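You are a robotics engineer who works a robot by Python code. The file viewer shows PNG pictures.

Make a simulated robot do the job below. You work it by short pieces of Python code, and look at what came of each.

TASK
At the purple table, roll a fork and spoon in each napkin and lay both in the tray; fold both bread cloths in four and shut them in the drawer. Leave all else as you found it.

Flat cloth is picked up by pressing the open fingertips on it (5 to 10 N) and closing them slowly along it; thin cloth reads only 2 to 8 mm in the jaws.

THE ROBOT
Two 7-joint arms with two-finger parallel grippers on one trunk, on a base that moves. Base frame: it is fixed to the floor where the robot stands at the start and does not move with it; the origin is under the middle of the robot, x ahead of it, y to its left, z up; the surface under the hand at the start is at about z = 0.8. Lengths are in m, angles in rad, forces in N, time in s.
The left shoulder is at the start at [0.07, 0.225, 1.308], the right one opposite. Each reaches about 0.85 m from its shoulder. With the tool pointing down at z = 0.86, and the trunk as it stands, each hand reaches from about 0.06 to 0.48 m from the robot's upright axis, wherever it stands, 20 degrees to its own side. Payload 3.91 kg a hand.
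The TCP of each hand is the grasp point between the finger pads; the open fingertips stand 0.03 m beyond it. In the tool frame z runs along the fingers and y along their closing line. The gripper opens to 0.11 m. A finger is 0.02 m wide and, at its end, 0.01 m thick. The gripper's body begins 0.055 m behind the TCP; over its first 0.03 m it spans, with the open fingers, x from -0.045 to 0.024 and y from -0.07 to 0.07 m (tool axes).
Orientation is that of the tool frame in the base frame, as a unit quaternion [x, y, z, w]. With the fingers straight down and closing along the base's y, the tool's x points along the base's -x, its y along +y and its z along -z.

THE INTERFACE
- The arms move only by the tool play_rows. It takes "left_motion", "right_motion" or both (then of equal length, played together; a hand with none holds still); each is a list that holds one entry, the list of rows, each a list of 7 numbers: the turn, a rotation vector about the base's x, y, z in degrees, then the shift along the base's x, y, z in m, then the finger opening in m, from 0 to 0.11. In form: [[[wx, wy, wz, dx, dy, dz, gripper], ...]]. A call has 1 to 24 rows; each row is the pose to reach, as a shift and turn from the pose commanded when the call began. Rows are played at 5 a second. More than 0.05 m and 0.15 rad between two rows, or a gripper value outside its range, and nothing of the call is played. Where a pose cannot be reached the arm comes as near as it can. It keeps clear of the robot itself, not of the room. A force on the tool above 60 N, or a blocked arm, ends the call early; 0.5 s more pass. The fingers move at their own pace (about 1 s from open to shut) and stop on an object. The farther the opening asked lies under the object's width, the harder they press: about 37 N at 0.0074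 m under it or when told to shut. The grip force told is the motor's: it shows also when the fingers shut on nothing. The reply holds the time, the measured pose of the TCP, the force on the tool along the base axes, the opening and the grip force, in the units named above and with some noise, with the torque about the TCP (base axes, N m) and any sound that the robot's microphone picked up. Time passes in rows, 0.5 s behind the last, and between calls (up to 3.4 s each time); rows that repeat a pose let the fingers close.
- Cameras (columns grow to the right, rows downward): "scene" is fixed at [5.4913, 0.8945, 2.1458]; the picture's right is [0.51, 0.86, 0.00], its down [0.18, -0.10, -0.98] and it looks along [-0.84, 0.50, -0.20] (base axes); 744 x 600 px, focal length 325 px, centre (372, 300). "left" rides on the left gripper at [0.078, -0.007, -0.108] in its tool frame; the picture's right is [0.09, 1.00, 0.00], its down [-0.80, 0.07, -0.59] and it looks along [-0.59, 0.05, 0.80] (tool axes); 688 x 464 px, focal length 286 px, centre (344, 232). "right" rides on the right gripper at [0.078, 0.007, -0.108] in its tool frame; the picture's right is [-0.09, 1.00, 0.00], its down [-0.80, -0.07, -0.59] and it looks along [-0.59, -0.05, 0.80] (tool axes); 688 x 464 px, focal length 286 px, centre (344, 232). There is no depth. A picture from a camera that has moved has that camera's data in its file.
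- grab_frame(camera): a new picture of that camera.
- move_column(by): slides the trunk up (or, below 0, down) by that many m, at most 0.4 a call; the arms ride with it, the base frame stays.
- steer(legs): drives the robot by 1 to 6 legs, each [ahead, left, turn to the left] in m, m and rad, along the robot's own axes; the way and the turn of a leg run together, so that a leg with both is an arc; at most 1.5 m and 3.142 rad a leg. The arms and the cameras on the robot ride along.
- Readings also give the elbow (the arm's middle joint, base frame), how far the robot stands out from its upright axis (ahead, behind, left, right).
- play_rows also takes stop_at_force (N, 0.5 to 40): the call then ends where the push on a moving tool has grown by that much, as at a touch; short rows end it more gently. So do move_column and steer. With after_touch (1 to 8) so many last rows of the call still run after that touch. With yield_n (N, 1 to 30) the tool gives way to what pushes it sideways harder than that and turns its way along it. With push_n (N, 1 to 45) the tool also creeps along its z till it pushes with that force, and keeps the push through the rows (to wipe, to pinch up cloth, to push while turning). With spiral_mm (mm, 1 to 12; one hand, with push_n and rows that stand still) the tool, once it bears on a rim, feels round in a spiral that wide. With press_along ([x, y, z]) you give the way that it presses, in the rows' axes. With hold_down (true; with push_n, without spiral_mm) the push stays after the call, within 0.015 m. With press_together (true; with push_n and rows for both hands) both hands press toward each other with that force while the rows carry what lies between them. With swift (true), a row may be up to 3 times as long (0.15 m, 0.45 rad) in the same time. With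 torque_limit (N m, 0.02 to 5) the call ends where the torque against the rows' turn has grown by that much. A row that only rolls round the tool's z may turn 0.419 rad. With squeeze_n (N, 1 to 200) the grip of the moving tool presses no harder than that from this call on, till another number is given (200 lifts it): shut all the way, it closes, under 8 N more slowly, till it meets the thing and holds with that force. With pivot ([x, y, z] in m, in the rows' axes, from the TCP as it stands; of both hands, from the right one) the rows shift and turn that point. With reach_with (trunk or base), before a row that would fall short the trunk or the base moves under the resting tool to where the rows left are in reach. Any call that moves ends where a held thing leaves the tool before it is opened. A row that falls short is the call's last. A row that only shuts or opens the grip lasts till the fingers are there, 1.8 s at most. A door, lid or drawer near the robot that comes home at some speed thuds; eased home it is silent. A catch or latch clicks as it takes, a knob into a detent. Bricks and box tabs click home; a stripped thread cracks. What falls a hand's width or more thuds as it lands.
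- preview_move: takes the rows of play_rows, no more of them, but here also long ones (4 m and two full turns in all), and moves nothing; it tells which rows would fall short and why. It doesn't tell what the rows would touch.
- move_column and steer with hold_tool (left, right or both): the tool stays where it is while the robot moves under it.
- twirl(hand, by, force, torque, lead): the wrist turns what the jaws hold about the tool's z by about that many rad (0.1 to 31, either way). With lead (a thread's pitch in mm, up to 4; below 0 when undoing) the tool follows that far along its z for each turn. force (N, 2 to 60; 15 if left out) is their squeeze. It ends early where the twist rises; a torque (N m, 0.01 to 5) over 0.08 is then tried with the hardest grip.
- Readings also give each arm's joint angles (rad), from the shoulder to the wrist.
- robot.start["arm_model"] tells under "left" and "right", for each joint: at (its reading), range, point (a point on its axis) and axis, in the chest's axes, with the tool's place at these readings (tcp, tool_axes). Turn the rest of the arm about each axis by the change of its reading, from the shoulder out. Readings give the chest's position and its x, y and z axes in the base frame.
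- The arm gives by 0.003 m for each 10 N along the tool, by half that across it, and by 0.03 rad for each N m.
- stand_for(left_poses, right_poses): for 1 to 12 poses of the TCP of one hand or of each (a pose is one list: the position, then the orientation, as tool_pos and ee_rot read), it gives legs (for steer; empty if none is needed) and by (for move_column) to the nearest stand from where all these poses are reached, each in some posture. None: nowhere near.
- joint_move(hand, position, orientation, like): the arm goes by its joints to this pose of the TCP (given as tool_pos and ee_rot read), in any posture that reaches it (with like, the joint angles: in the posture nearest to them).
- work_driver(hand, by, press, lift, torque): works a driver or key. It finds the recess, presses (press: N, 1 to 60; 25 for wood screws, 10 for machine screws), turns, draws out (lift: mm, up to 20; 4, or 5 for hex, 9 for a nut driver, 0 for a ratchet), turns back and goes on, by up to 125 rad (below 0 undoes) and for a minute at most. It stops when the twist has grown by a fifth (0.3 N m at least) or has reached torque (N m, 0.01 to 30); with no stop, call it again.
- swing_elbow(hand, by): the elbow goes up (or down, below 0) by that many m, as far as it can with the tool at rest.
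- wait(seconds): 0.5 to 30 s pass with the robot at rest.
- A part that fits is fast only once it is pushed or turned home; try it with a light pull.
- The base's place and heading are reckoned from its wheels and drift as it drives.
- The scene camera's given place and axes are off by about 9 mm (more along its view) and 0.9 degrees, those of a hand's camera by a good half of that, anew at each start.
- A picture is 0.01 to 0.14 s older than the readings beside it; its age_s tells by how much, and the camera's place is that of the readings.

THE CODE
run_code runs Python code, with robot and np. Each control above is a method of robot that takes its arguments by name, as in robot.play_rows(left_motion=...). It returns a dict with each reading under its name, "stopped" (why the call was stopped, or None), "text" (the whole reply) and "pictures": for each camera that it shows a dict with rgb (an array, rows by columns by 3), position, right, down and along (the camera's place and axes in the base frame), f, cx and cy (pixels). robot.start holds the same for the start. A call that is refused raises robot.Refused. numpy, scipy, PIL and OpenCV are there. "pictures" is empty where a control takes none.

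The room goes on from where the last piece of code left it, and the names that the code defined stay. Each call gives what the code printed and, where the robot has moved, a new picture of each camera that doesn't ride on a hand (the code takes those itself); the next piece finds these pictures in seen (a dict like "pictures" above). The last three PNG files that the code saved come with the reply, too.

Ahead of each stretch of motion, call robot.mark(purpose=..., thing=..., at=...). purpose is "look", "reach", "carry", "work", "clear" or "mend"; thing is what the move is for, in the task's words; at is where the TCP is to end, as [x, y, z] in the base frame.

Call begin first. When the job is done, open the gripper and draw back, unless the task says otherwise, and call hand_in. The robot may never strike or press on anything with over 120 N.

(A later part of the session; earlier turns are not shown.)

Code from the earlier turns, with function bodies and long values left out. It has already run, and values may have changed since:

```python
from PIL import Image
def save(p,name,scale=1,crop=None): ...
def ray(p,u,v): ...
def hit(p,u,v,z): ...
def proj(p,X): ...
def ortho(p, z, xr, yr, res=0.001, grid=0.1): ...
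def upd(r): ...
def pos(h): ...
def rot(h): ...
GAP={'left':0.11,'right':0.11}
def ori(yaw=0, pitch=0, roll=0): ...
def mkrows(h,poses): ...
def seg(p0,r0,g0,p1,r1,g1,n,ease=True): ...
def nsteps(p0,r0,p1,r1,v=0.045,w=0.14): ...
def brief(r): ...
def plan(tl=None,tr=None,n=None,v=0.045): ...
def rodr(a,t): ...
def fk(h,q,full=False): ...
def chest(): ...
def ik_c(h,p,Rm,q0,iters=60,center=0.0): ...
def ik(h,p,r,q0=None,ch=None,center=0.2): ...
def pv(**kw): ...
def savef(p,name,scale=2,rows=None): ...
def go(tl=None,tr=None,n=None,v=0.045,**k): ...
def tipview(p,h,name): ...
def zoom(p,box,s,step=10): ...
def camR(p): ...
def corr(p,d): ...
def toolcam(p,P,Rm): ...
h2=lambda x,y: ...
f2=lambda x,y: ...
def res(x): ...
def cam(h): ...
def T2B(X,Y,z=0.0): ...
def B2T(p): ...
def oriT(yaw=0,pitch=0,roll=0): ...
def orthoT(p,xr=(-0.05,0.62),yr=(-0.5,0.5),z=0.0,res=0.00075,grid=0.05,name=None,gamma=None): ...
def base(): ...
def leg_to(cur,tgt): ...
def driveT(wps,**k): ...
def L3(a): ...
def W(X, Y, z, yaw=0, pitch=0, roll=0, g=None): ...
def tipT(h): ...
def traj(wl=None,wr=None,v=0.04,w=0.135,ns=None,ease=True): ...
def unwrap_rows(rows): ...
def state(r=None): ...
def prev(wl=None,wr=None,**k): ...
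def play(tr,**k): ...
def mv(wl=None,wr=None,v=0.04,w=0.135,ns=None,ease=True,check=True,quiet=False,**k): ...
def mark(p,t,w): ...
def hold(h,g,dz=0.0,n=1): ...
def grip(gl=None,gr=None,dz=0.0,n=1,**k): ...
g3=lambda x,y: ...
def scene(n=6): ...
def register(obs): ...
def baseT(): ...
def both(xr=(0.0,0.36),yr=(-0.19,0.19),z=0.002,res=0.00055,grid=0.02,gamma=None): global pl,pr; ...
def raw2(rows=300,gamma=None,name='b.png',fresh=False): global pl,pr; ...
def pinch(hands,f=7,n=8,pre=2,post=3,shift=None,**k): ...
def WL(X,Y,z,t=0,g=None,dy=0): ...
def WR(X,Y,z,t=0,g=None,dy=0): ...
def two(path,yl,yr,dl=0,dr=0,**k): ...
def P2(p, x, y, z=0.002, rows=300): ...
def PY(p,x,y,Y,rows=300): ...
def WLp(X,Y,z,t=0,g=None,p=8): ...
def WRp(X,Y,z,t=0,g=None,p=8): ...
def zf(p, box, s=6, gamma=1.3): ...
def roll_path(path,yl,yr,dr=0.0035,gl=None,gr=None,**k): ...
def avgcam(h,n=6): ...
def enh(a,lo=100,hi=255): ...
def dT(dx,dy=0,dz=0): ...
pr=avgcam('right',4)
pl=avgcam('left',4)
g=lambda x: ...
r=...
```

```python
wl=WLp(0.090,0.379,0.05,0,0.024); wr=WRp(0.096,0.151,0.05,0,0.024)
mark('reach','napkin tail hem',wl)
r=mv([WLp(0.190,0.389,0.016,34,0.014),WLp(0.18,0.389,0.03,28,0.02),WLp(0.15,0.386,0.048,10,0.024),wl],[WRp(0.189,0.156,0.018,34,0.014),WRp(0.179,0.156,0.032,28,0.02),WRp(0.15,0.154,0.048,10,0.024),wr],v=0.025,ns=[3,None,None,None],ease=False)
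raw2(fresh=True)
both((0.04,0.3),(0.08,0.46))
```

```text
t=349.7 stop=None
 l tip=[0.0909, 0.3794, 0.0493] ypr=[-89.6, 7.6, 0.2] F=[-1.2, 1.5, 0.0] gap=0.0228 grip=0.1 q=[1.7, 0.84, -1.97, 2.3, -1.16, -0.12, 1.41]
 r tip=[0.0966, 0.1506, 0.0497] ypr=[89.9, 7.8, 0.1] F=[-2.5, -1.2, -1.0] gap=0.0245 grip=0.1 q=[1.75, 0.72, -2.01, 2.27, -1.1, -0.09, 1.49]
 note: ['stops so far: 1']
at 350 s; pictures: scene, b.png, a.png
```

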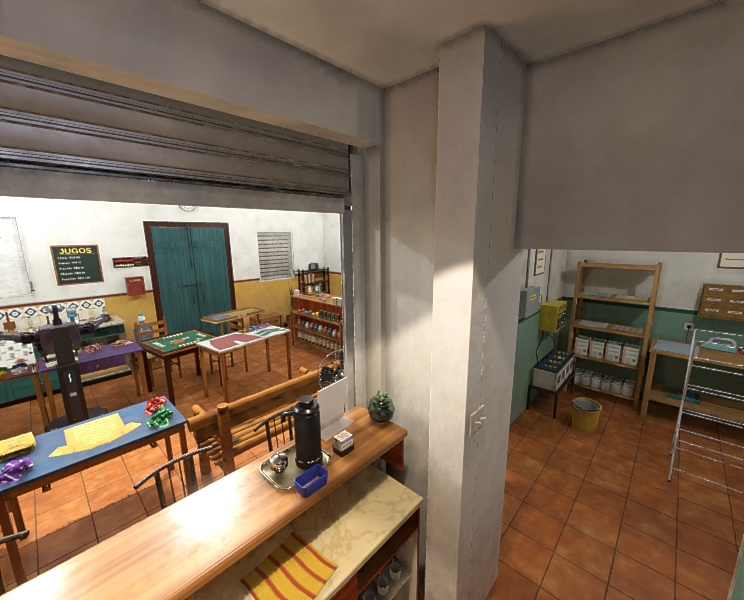

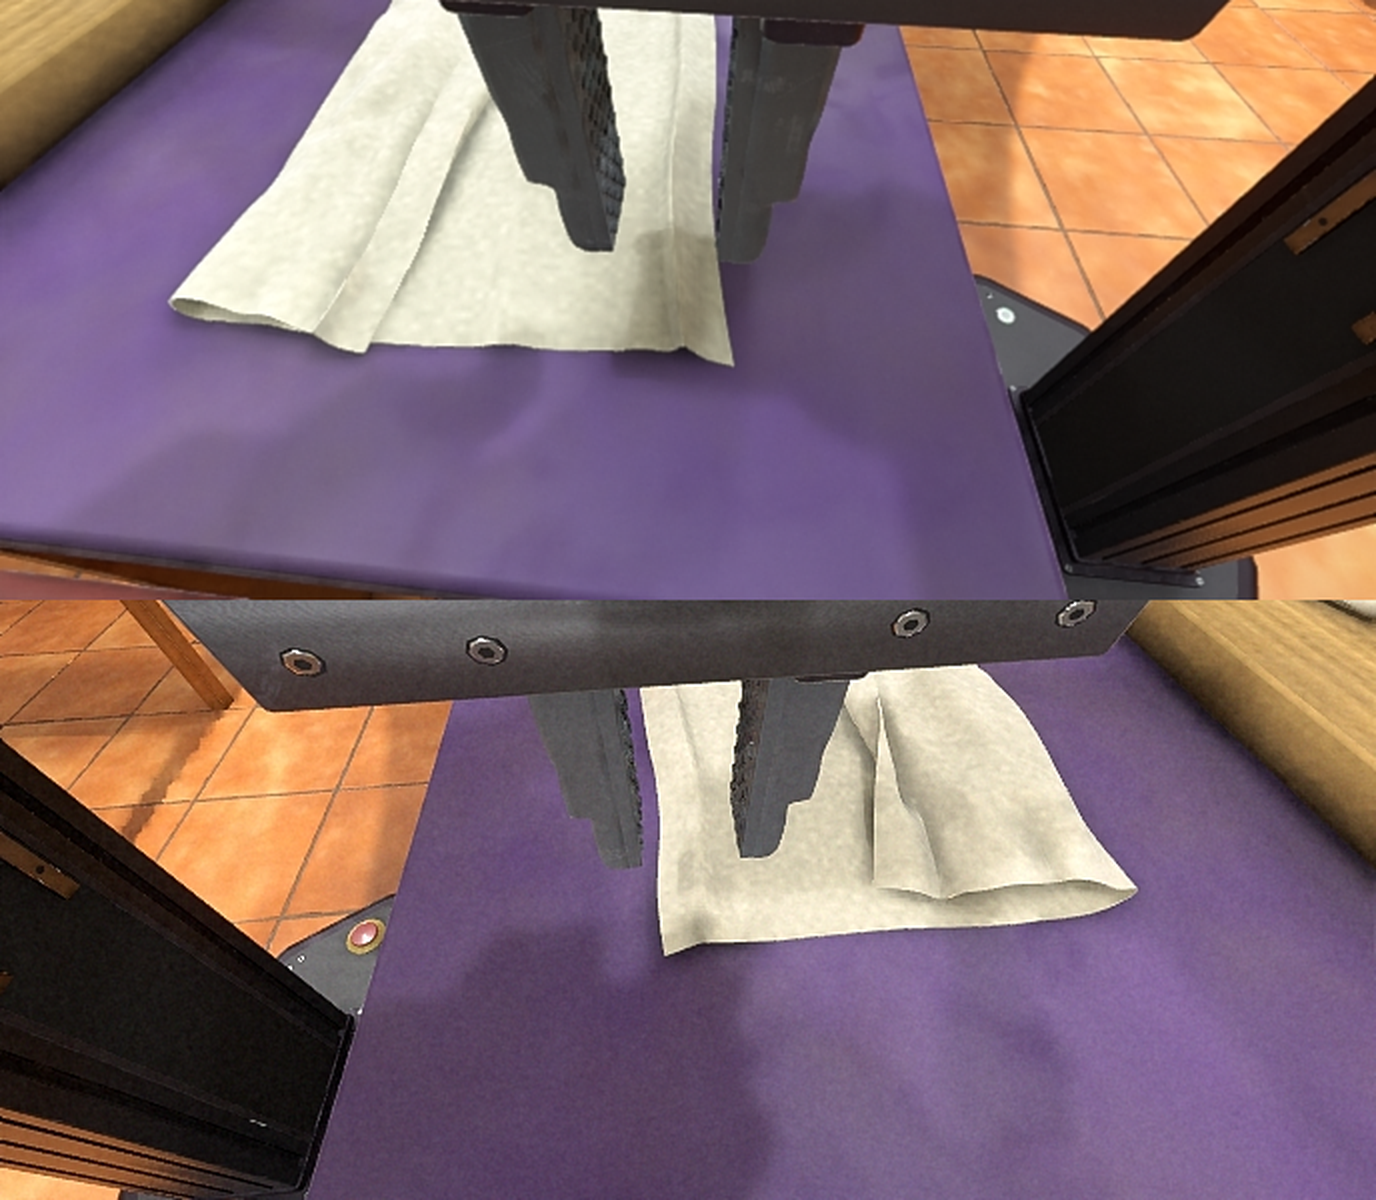

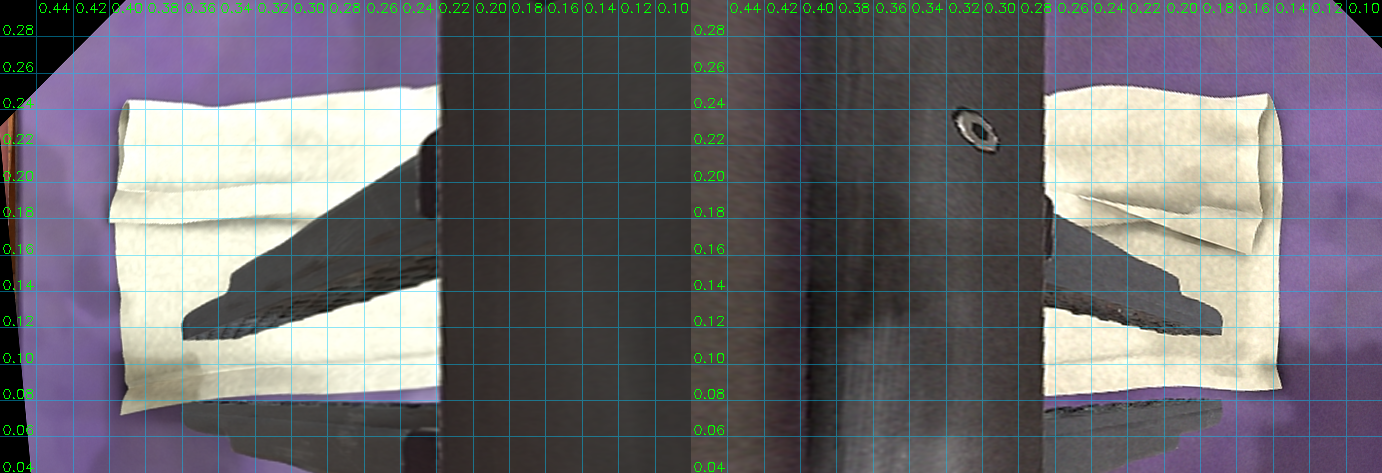

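```python
r=mv([WLp(0.090,0.379,0.02,0,0.023),WLp(0.090,0.379,0.004,0,0.023)],[WRp(0.101,0.151,0.02,0,0.023),WRp(0.101,0.151,0.004,0,0.023)],v=0.02)
r=pinch(['left','right'],f=6,n=6,pre=2,post=2)
if r['stopped']:
    GAP['left']=0.004; GAP['right']=0.004; r=grip(0.0,0.0,n=2)
raw2(fresh=True)
```

```text
t=351.3 stop=None
 l tip=[0.0894, 0.3789, 0.004] ypr=[-90.1, 8.3, 0.2] F=[-2.1, -0.8, 2.6] gap=0.0228 grip=0.1 q=[1.59, 0.83, -2.02, 2.23, -1.06, -0.22, 1.3]
 r tip=[0.101, 0.1512, 0.0046] ypr=[90.0, 8.1, -0.1] F=[-1.2, 0.0, -1.0] gap=0.0224 grip=0.1 q=[1.64, 0.7, -2.07, 2.18, -1.02, -0.19, 1.4]
 note: ['stops so far: 1']
t=355.0 stop=None
 l tip=[0.0894, 0.3779, 0.0028] ypr=[-90.1, 8.3, 0.0] F=[-0.5, -1.1, 8.5] gap=0.0021 grip=22.6 q=[1.58, 0.82, -2.02, 2.22, -1.06, -0.22, 1.3]
 r tip=[0.1016, 0.152, 0.0028] ypr=[89.8, 8.0, -0.2] F=[-0.6, -0.7, 3.7] gap=0.0015 grip=37.2 q=[1.64, 0.69, -2.06, 2.17, -1.02, -0.19, 1.4]
 note: ['stops so far: 1']
at 355 s; pictures: scene, b.png
```

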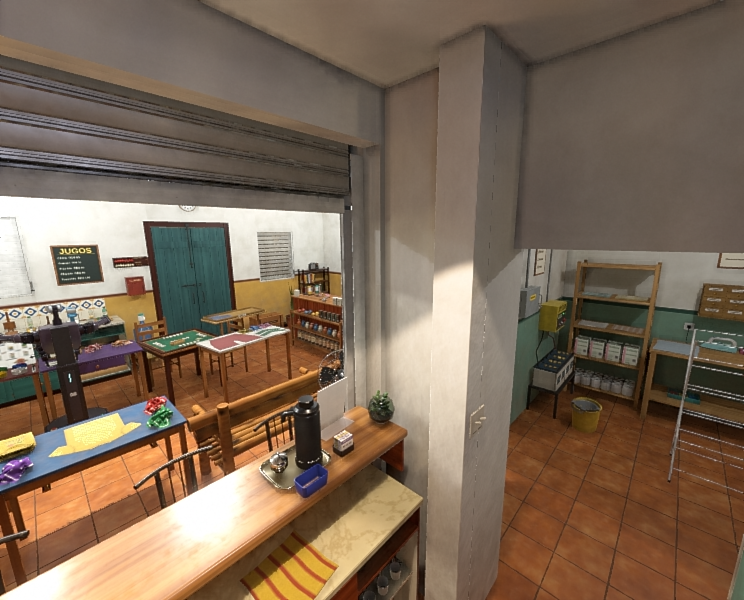

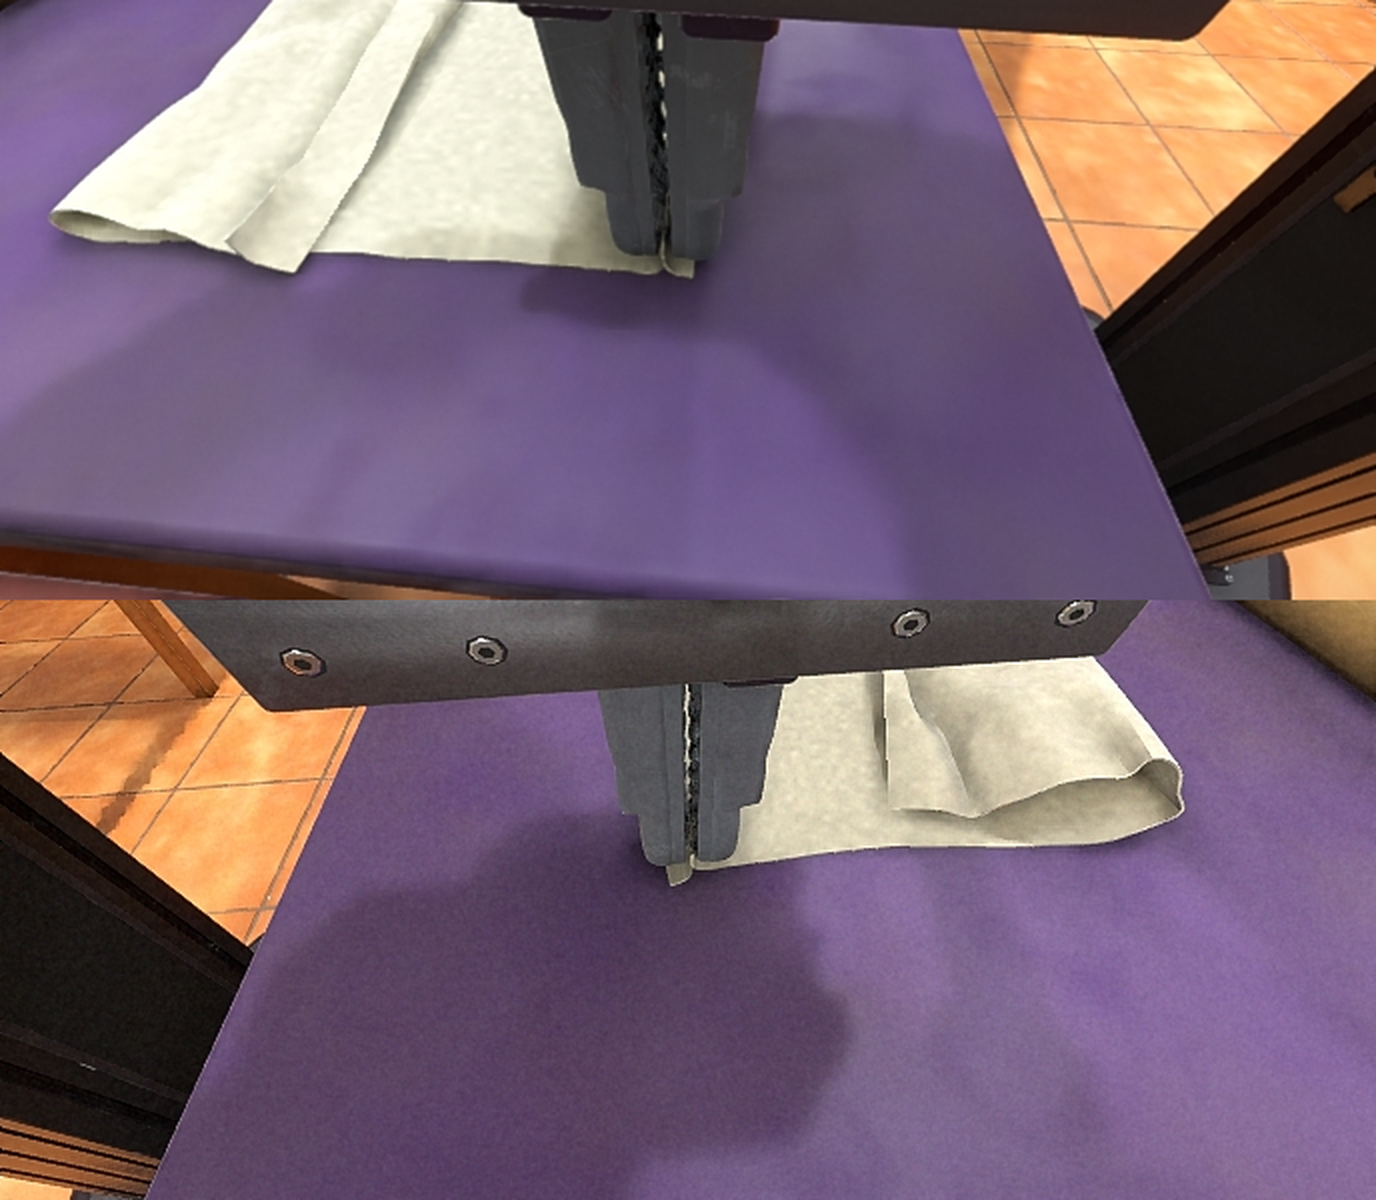

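```python
mark('work','napkin: wind the tail over the bundle',WLp(0.275,0.38,0.012,-20))
r=mv([WLp(0.097,0.379,0.035,0,0.0),WLp(0.125,0.38,0.075,-2),WLp(0.16,0.38,0.098,-5),WLp(0.192,0.38,0.106,-8)],[WRp(0.108,0.151,0.035,0,0.0),WRp(0.133,0.15,0.072,-2),WRp(0.165,0.15,0.093,-5),WRp(0.192,0.15,0.099,-8)],v=0.015)
raw2(fresh=True)
```

```text
t=357.9 stop=None
 l tip=[0.192, 0.3797, 0.104] ypr=[-89.0, 7.8, -7.8] F=[-2.5, 3.9, 1.6] gap=0.0021 grip=22.7 q=[1.84, 0.69, -1.94, 1.88, -1.25, 0.32, 1.19]
 r tip=[0.1918, 0.1497, 0.0974] ypr=[89.2, 8.2, 8.2] F=[0.5, -2.0, 1.0] gap=0.0017 grip=22.1 q=[1.82, 0.62, -1.93, 1.86, -1.22, 0.31, 1.24]
 note: ['stops so far: 1']
at 358 s; pictures: scene, b.png
```

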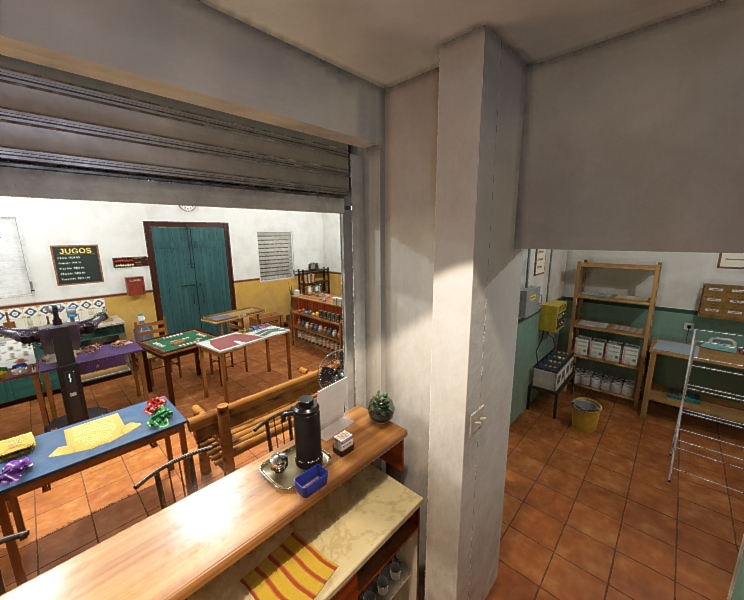

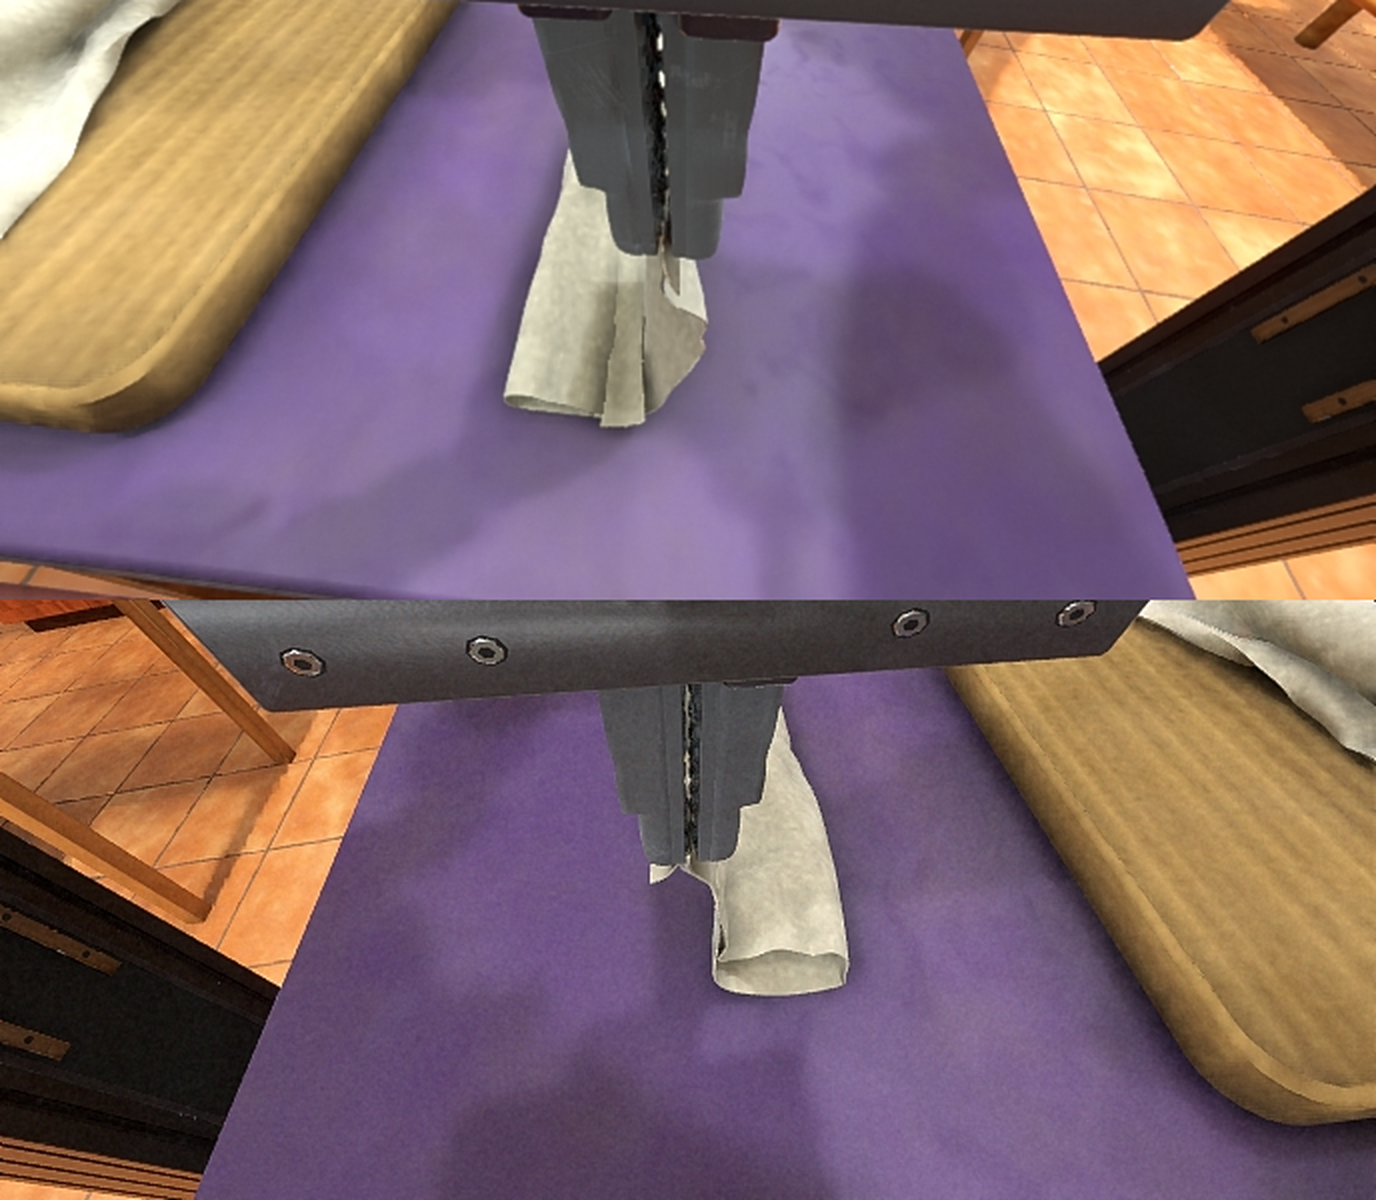

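```python
print('R',P2(pr,716,975,0.005),P2(pr,847,980,0.005),P2(pr,780,995,0.002),PY(pr,780,952,0.138),P2(pr,830,840,0.012))
print('L',P2(pl,505,400,0.005),P2(pl,645,422,0.004),P2(pl,602,425,0.004),PY(pl,705,340,0.392),PY(pl,705,320,0.392),PY(pl,667,295,0.392),PY(pl,662,408,0.392))
Image.fromarray(np.hstack([zf(pl,(460,200,760,460),5),zf(pr,(620,200,920,460),5)])).save('a.png')
```

```text
R [0.1872 0.1449 0.005 ] [0.2355 0.1362 0.005 ] [0.2101 0.1353 0.002 ] [0.212  0.138  0.0338] [0.2432 0.1923 0.012 ]
L [0.2367 0.3942 0.005 ] [0.1875 0.3946 0.004 ] [0.2022 0.3975 0.004 ] [0.1771 0.392  0.0679] [0.179  0.392  0.0792] [0.1903 0.392  0.0891] [0.1827 0.392  0.0123]
at 358 s; pictures: a.png
```

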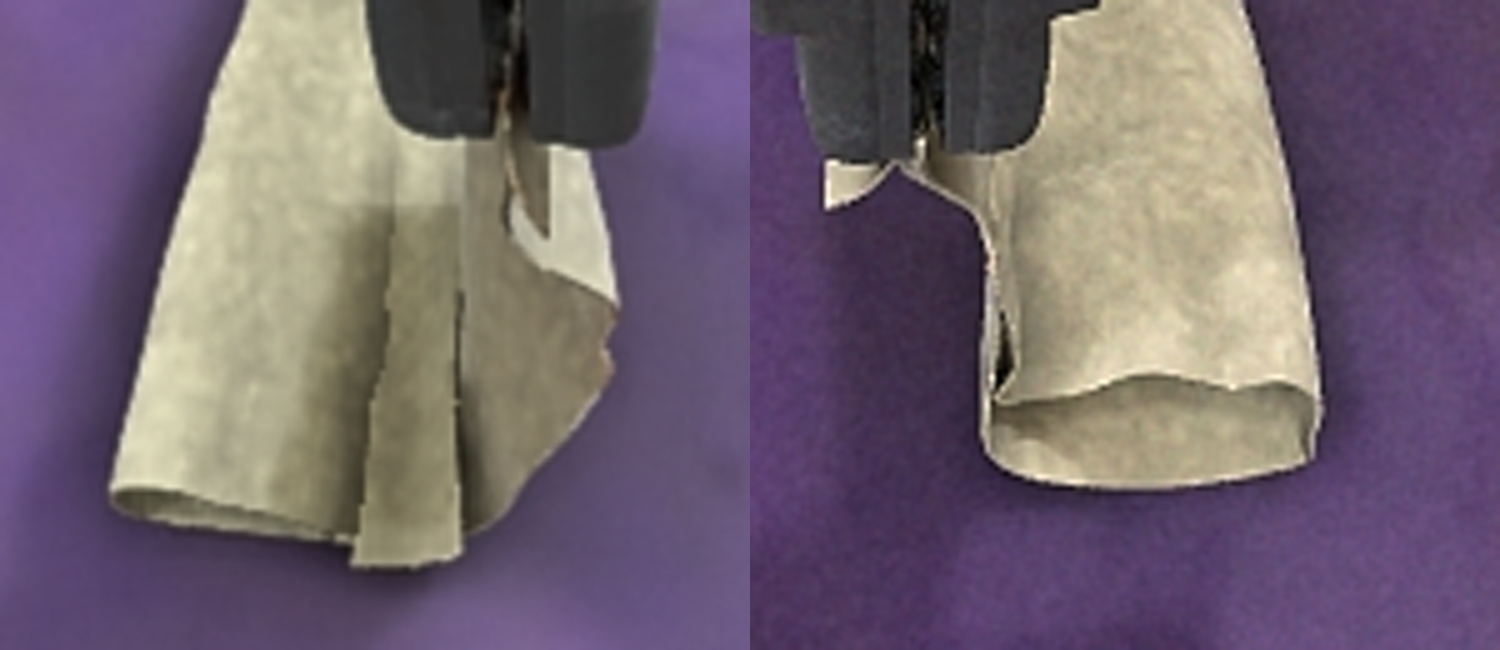

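```python
r=mv([WLp(0.2,0.38,0.114,-10),WLp(0.24,0.38,0.098,-14),WLp(0.275,0.38,0.058,-18),WLp(0.288,0.38,0.028,-18),WLp(0.286,0.38,0.012,-18)],[WRp(0.2,0.15,0.103,-10),WRp(0.235,0.15,0.089,-14),WRp(0.266,0.15,0.055,-18),WRp(0.276,0.15,0.028,-18),WRp(0.272,0.15,0.012,-18)],v=0.015)
raw2(fresh=True)
```

```text
t=361.4 stop=None
 l tip=[0.286, 0.3804, 0.012] ypr=[-87.4, 7.7, -18.3] F=[-2.2, 3.3, 1.4] gap=0.0019 grip=22.6 q=[1.65, 0.26, -2.18, 1.07, -1.19, 0.66, 0.83]
 r tip=[0.272, 0.1505, 0.0118] ypr=[87.3, 7.3, 18.0] F=[-0.6, -4.7, 0.5] gap=0.0017 grip=22.7 q=[1.63, 0.28, -2.1, 1.16, -1.2, 0.58, 0.92]
 note: ['stops so far: 1']
at 361 s; pictures: scene, b.png
```

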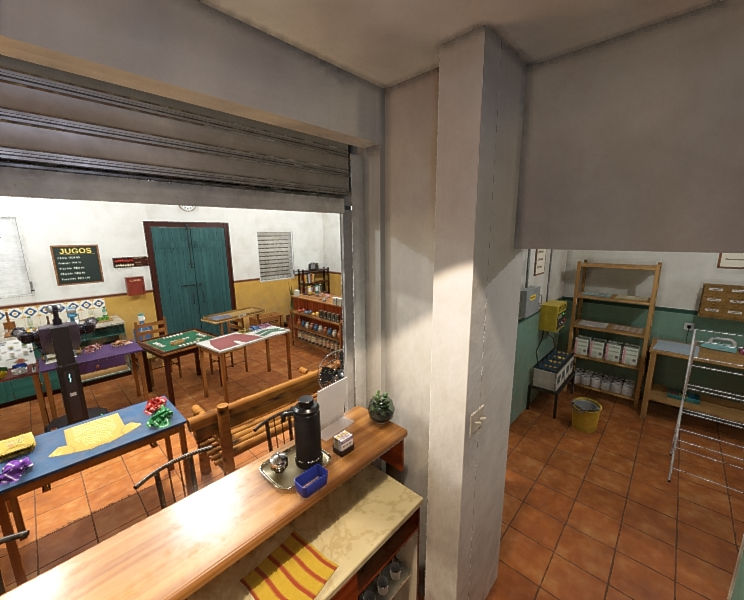

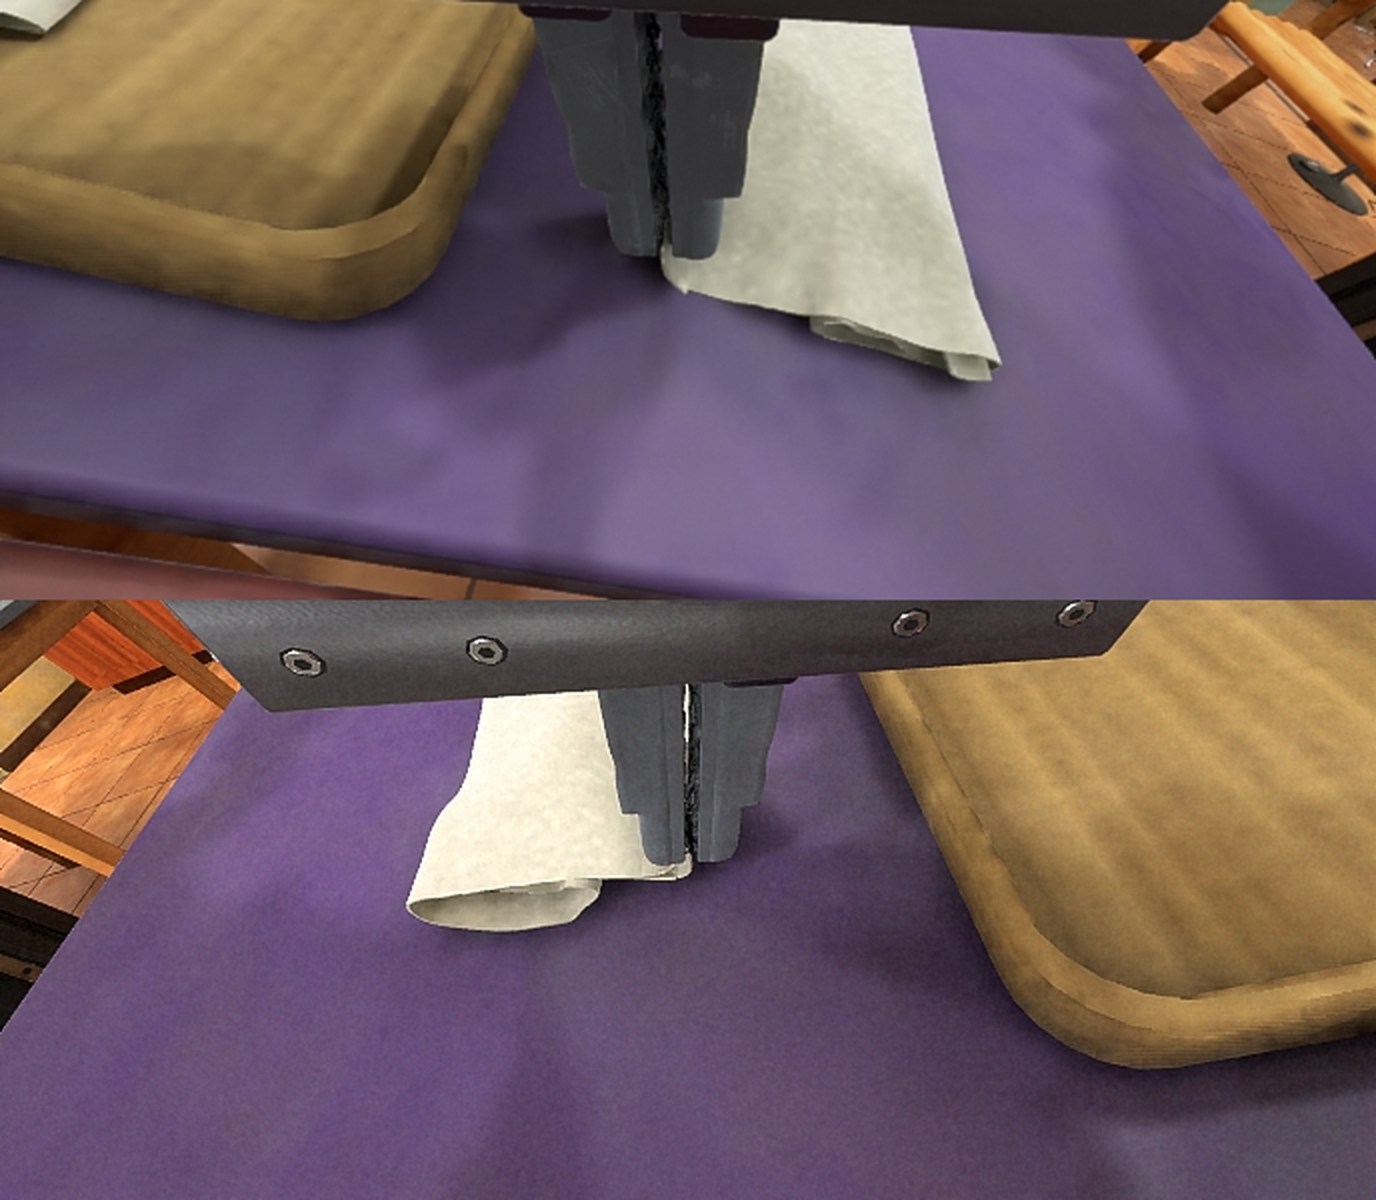

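```python
wl=WLp(0.217,0.386,0.05,0,0.064); wr=WRp(0.217,0.147,0.05,0,0.066)
mark('reach','napkin roll: its two ends',wl)
r=mv([WLp(0.288,0.38,0.012,-18,0.014),WLp(0.296,0.38,0.03,-14,0.02),WLp(0.275,0.382,0.052,-8,0.04),wl],[WRp(0.274,0.15,0.012,-18,0.014),WRp(0.282,0.15,0.03,-14,0.02),WRp(0.265,0.149,0.052,-8,0.04),wr],v=0.025,ns=[3,None,None,3],ease=False)
raw2(fresh=True)
both((0.12,0.34),(0.08,0.46))
```

```text
t=364.3 stop=None
 l tip=[0.216, 0.3867, 0.0502] ypr=[-89.9, 7.8, -0.1] F=[-1.6, 0.9, 0.4] gap=0.0644 grip=0.0 q=[1.78, 0.69, -2.03, 1.87, -1.09, 0.11, 1.15]
 r tip=[0.2163, 0.1467, 0.0501] ypr=[89.9, 8.1, 0.2] F=[-1.1, -0.2, -0.3] gap=0.0661 grip=0.1 q=[1.76, 0.62, -2.01, 1.85, -1.08, 0.11, 1.22]
 note: ['stops so far: 1']
at 364 s; pictures: scene, b.png, a.png
```

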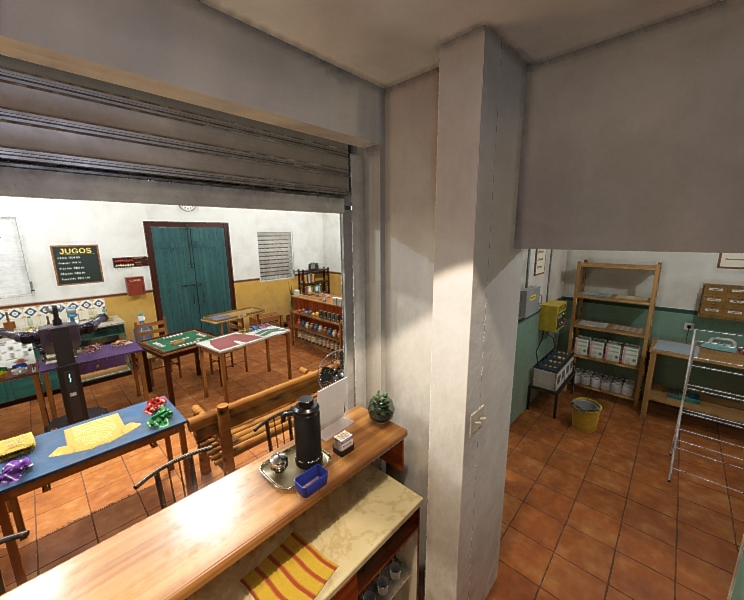

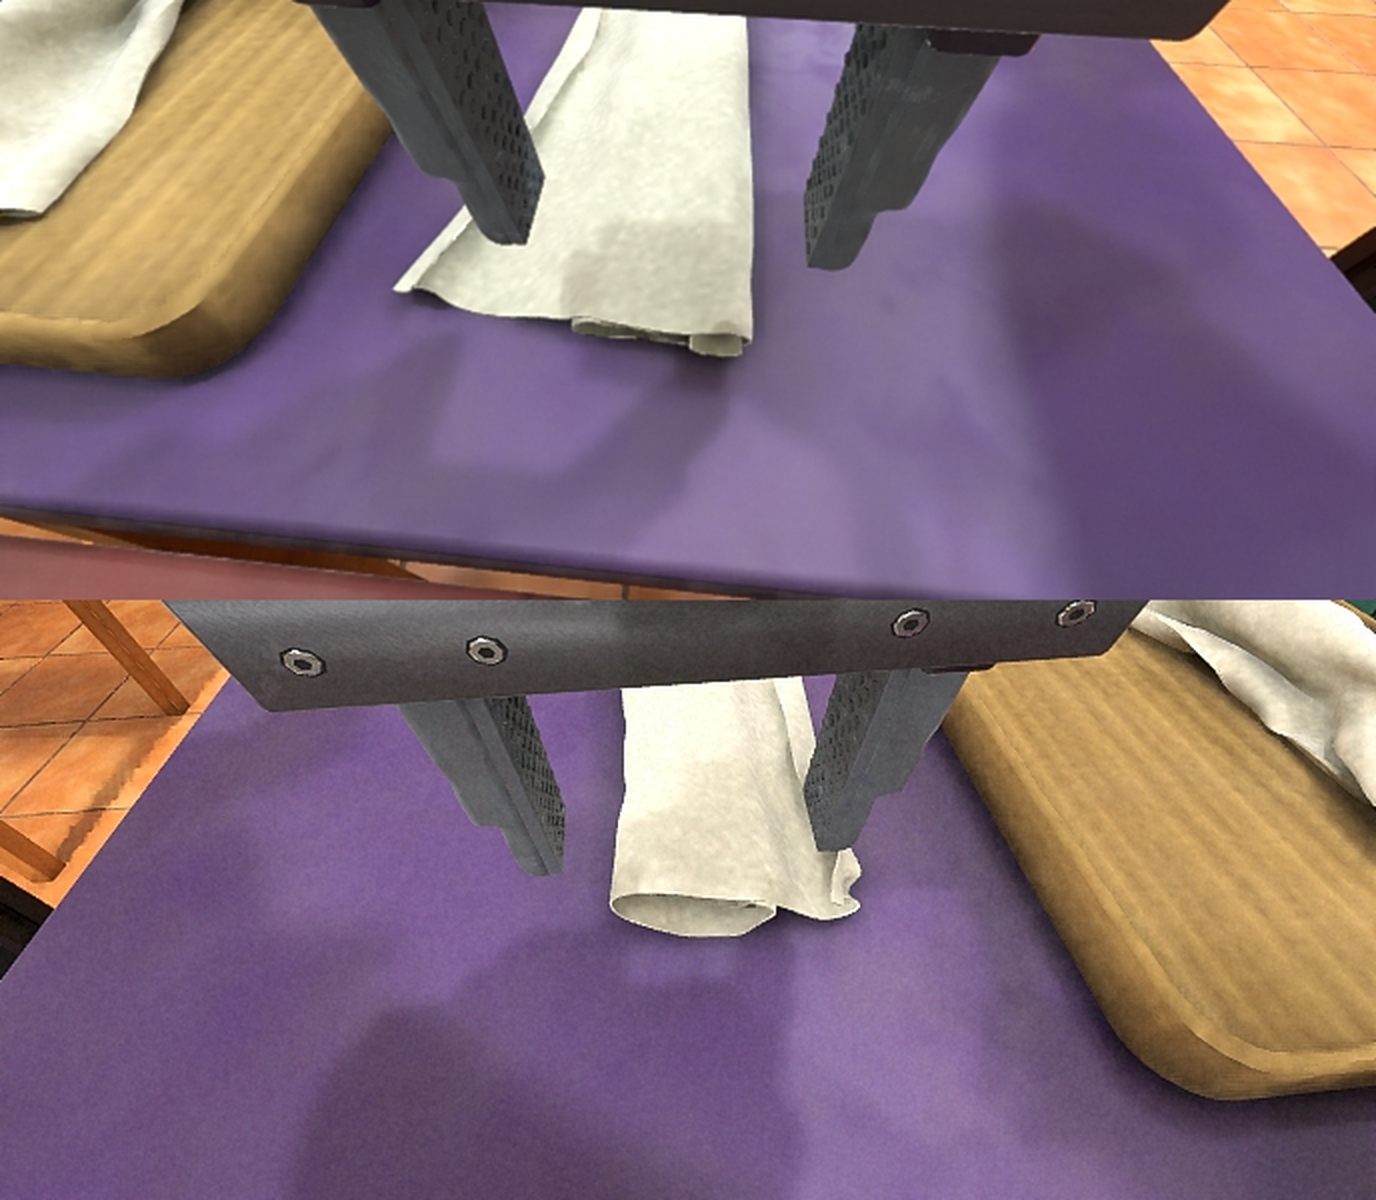

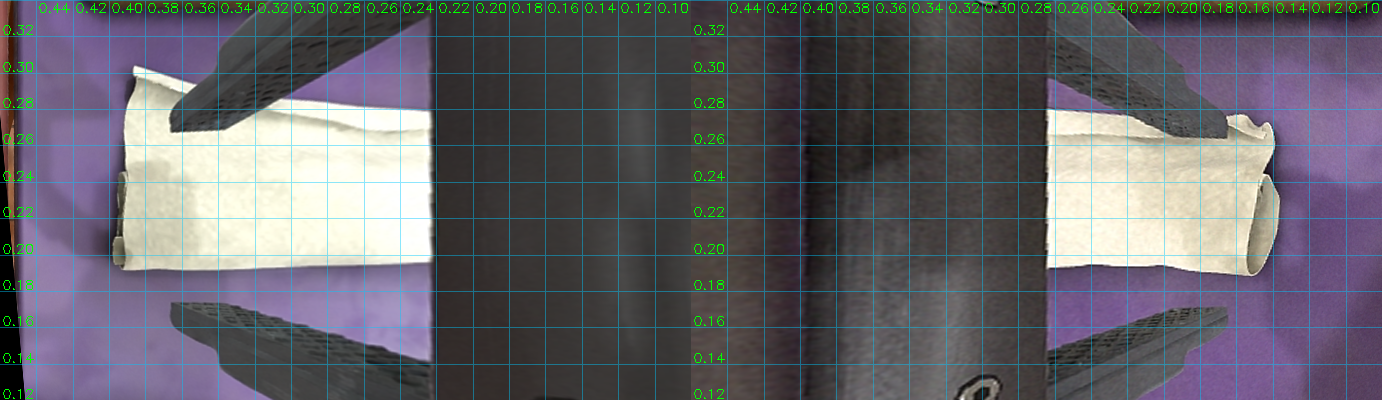

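```python
r=mv([WLp(0.219,0.384,0.02,0,0.063),WLp(0.219,0.384,0.0032,0,0.063)],[WRp(0.217,0.149,0.02,0,0.065),WRp(0.217,0.149,0.0032,0,0.065)],v=0.02)
r=mv([WLp(0.226,0.384,0.003,0,0.0)],[WRp(0.225,0.149,0.003,0,0.0)],ns=[9],ease=False,squeeze_n=25)
raw2(fresh=True)
```

```text
t=366.3 stop=None
 l tip=[0.2198, 0.3843, 0.0031] ypr=[-90.4, 8.1, 0.2] F=[-0.6, 0.9, 1.0] gap=0.0644 grip=0.0 q=[1.68, 0.65, -2.08, 1.79, -0.99, 0.05, 1.1]
 r tip=[0.2175, 0.1492, 0.0028] ypr=[90.1, 7.8, -0.1] F=[-1.3, -0.5, -1.0] gap=0.0661 grip=0.0 q=[1.66, 0.58, -2.05, 1.78, -1.01, 0.03, 1.18]
 note: ['stops so far: 1']
t=368.6 stop=None
 l tip=[0.2257, 0.3835, 0.0035] ypr=[-90.0, 8.2, -0.0] F=[-2.2, 2.4, 0.3] gap=0.0053 grip=10.1 q=[1.68, 0.64, -2.08, 1.76, -0.99, 0.07, 1.1]
 r tip=[0.2249, 0.1487, 0.0035] ypr=[89.9, 8.1, 0.1] F=[0.3, 0.6, 0.0] gap=0.0175 grip=0.0 q=[1.66, 0.58, -2.04, 1.75, -1.01, 0.05, 1.17]
 note: ['stops so far: 1']
at 369 s; pictures: scene, b.png
```

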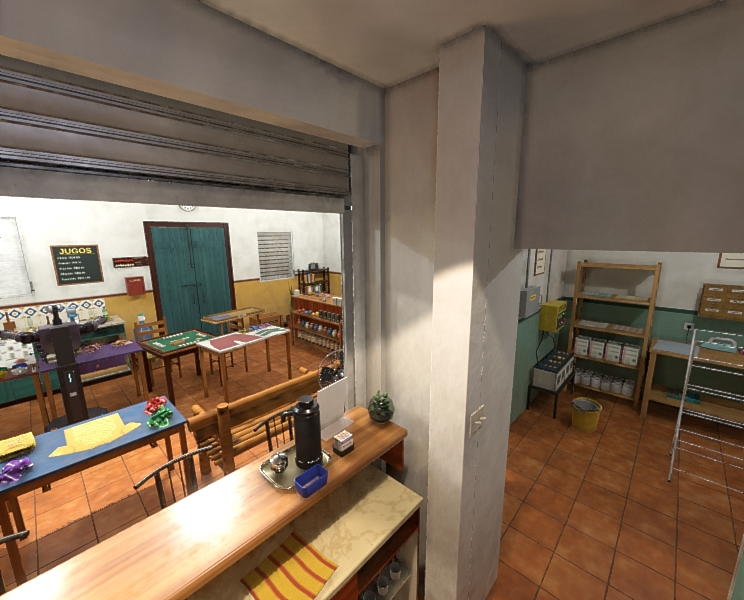

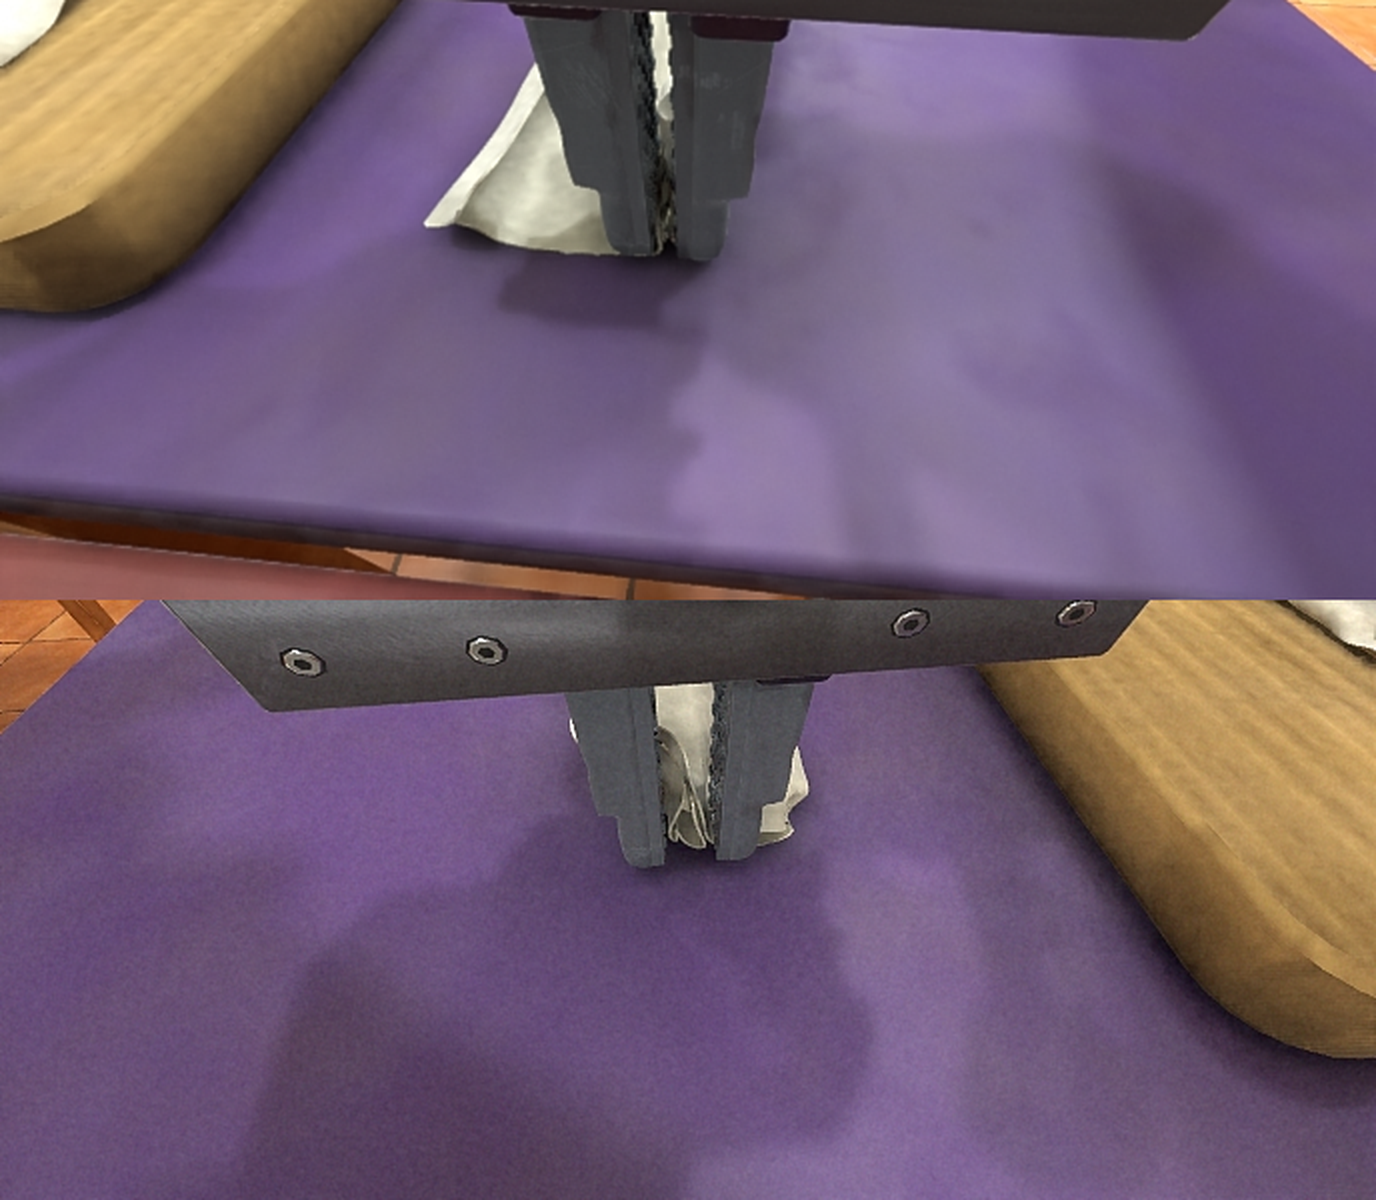

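```python
mark('carry','napkin roll to the tray',WLp(0.395,0.385,0.01))
r=mv([WLp(0.226,0.384,0.003,0,0.0),WLp(0.228,0.385,0.025),WLp(0.24,0.385,0.055)],[WRp(0.225,0.149,0.003,0,0.0),WRp(0.227,0.148,0.025),WRp(0.24,0.148,0.055)],v=0.012,ns=[1,None,None])
raw2(fresh=True)
```

```text
t=371.1 stop=None
 l tip=[0.2404, 0.385, 0.0547] ypr=[-90.1, 7.9, 0.0] F=[-1.7, 2.7, -0.5] gap=0.0047 grip=22.7 q=[1.77, 0.65, -2.02, 1.77, -1.1, 0.15, 1.11]
 r tip=[0.2404, 0.1484, 0.0549] ypr=[90.1, 7.8, -0.1] F=[-0.3, -0.8, -0.8] gap=0.0032 grip=23.0 q=[1.74, 0.59, -1.98, 1.76, -1.11, 0.14, 1.18]
 note: ['stops so far: 1']
at 371 s; pictures: scene, b.png
```

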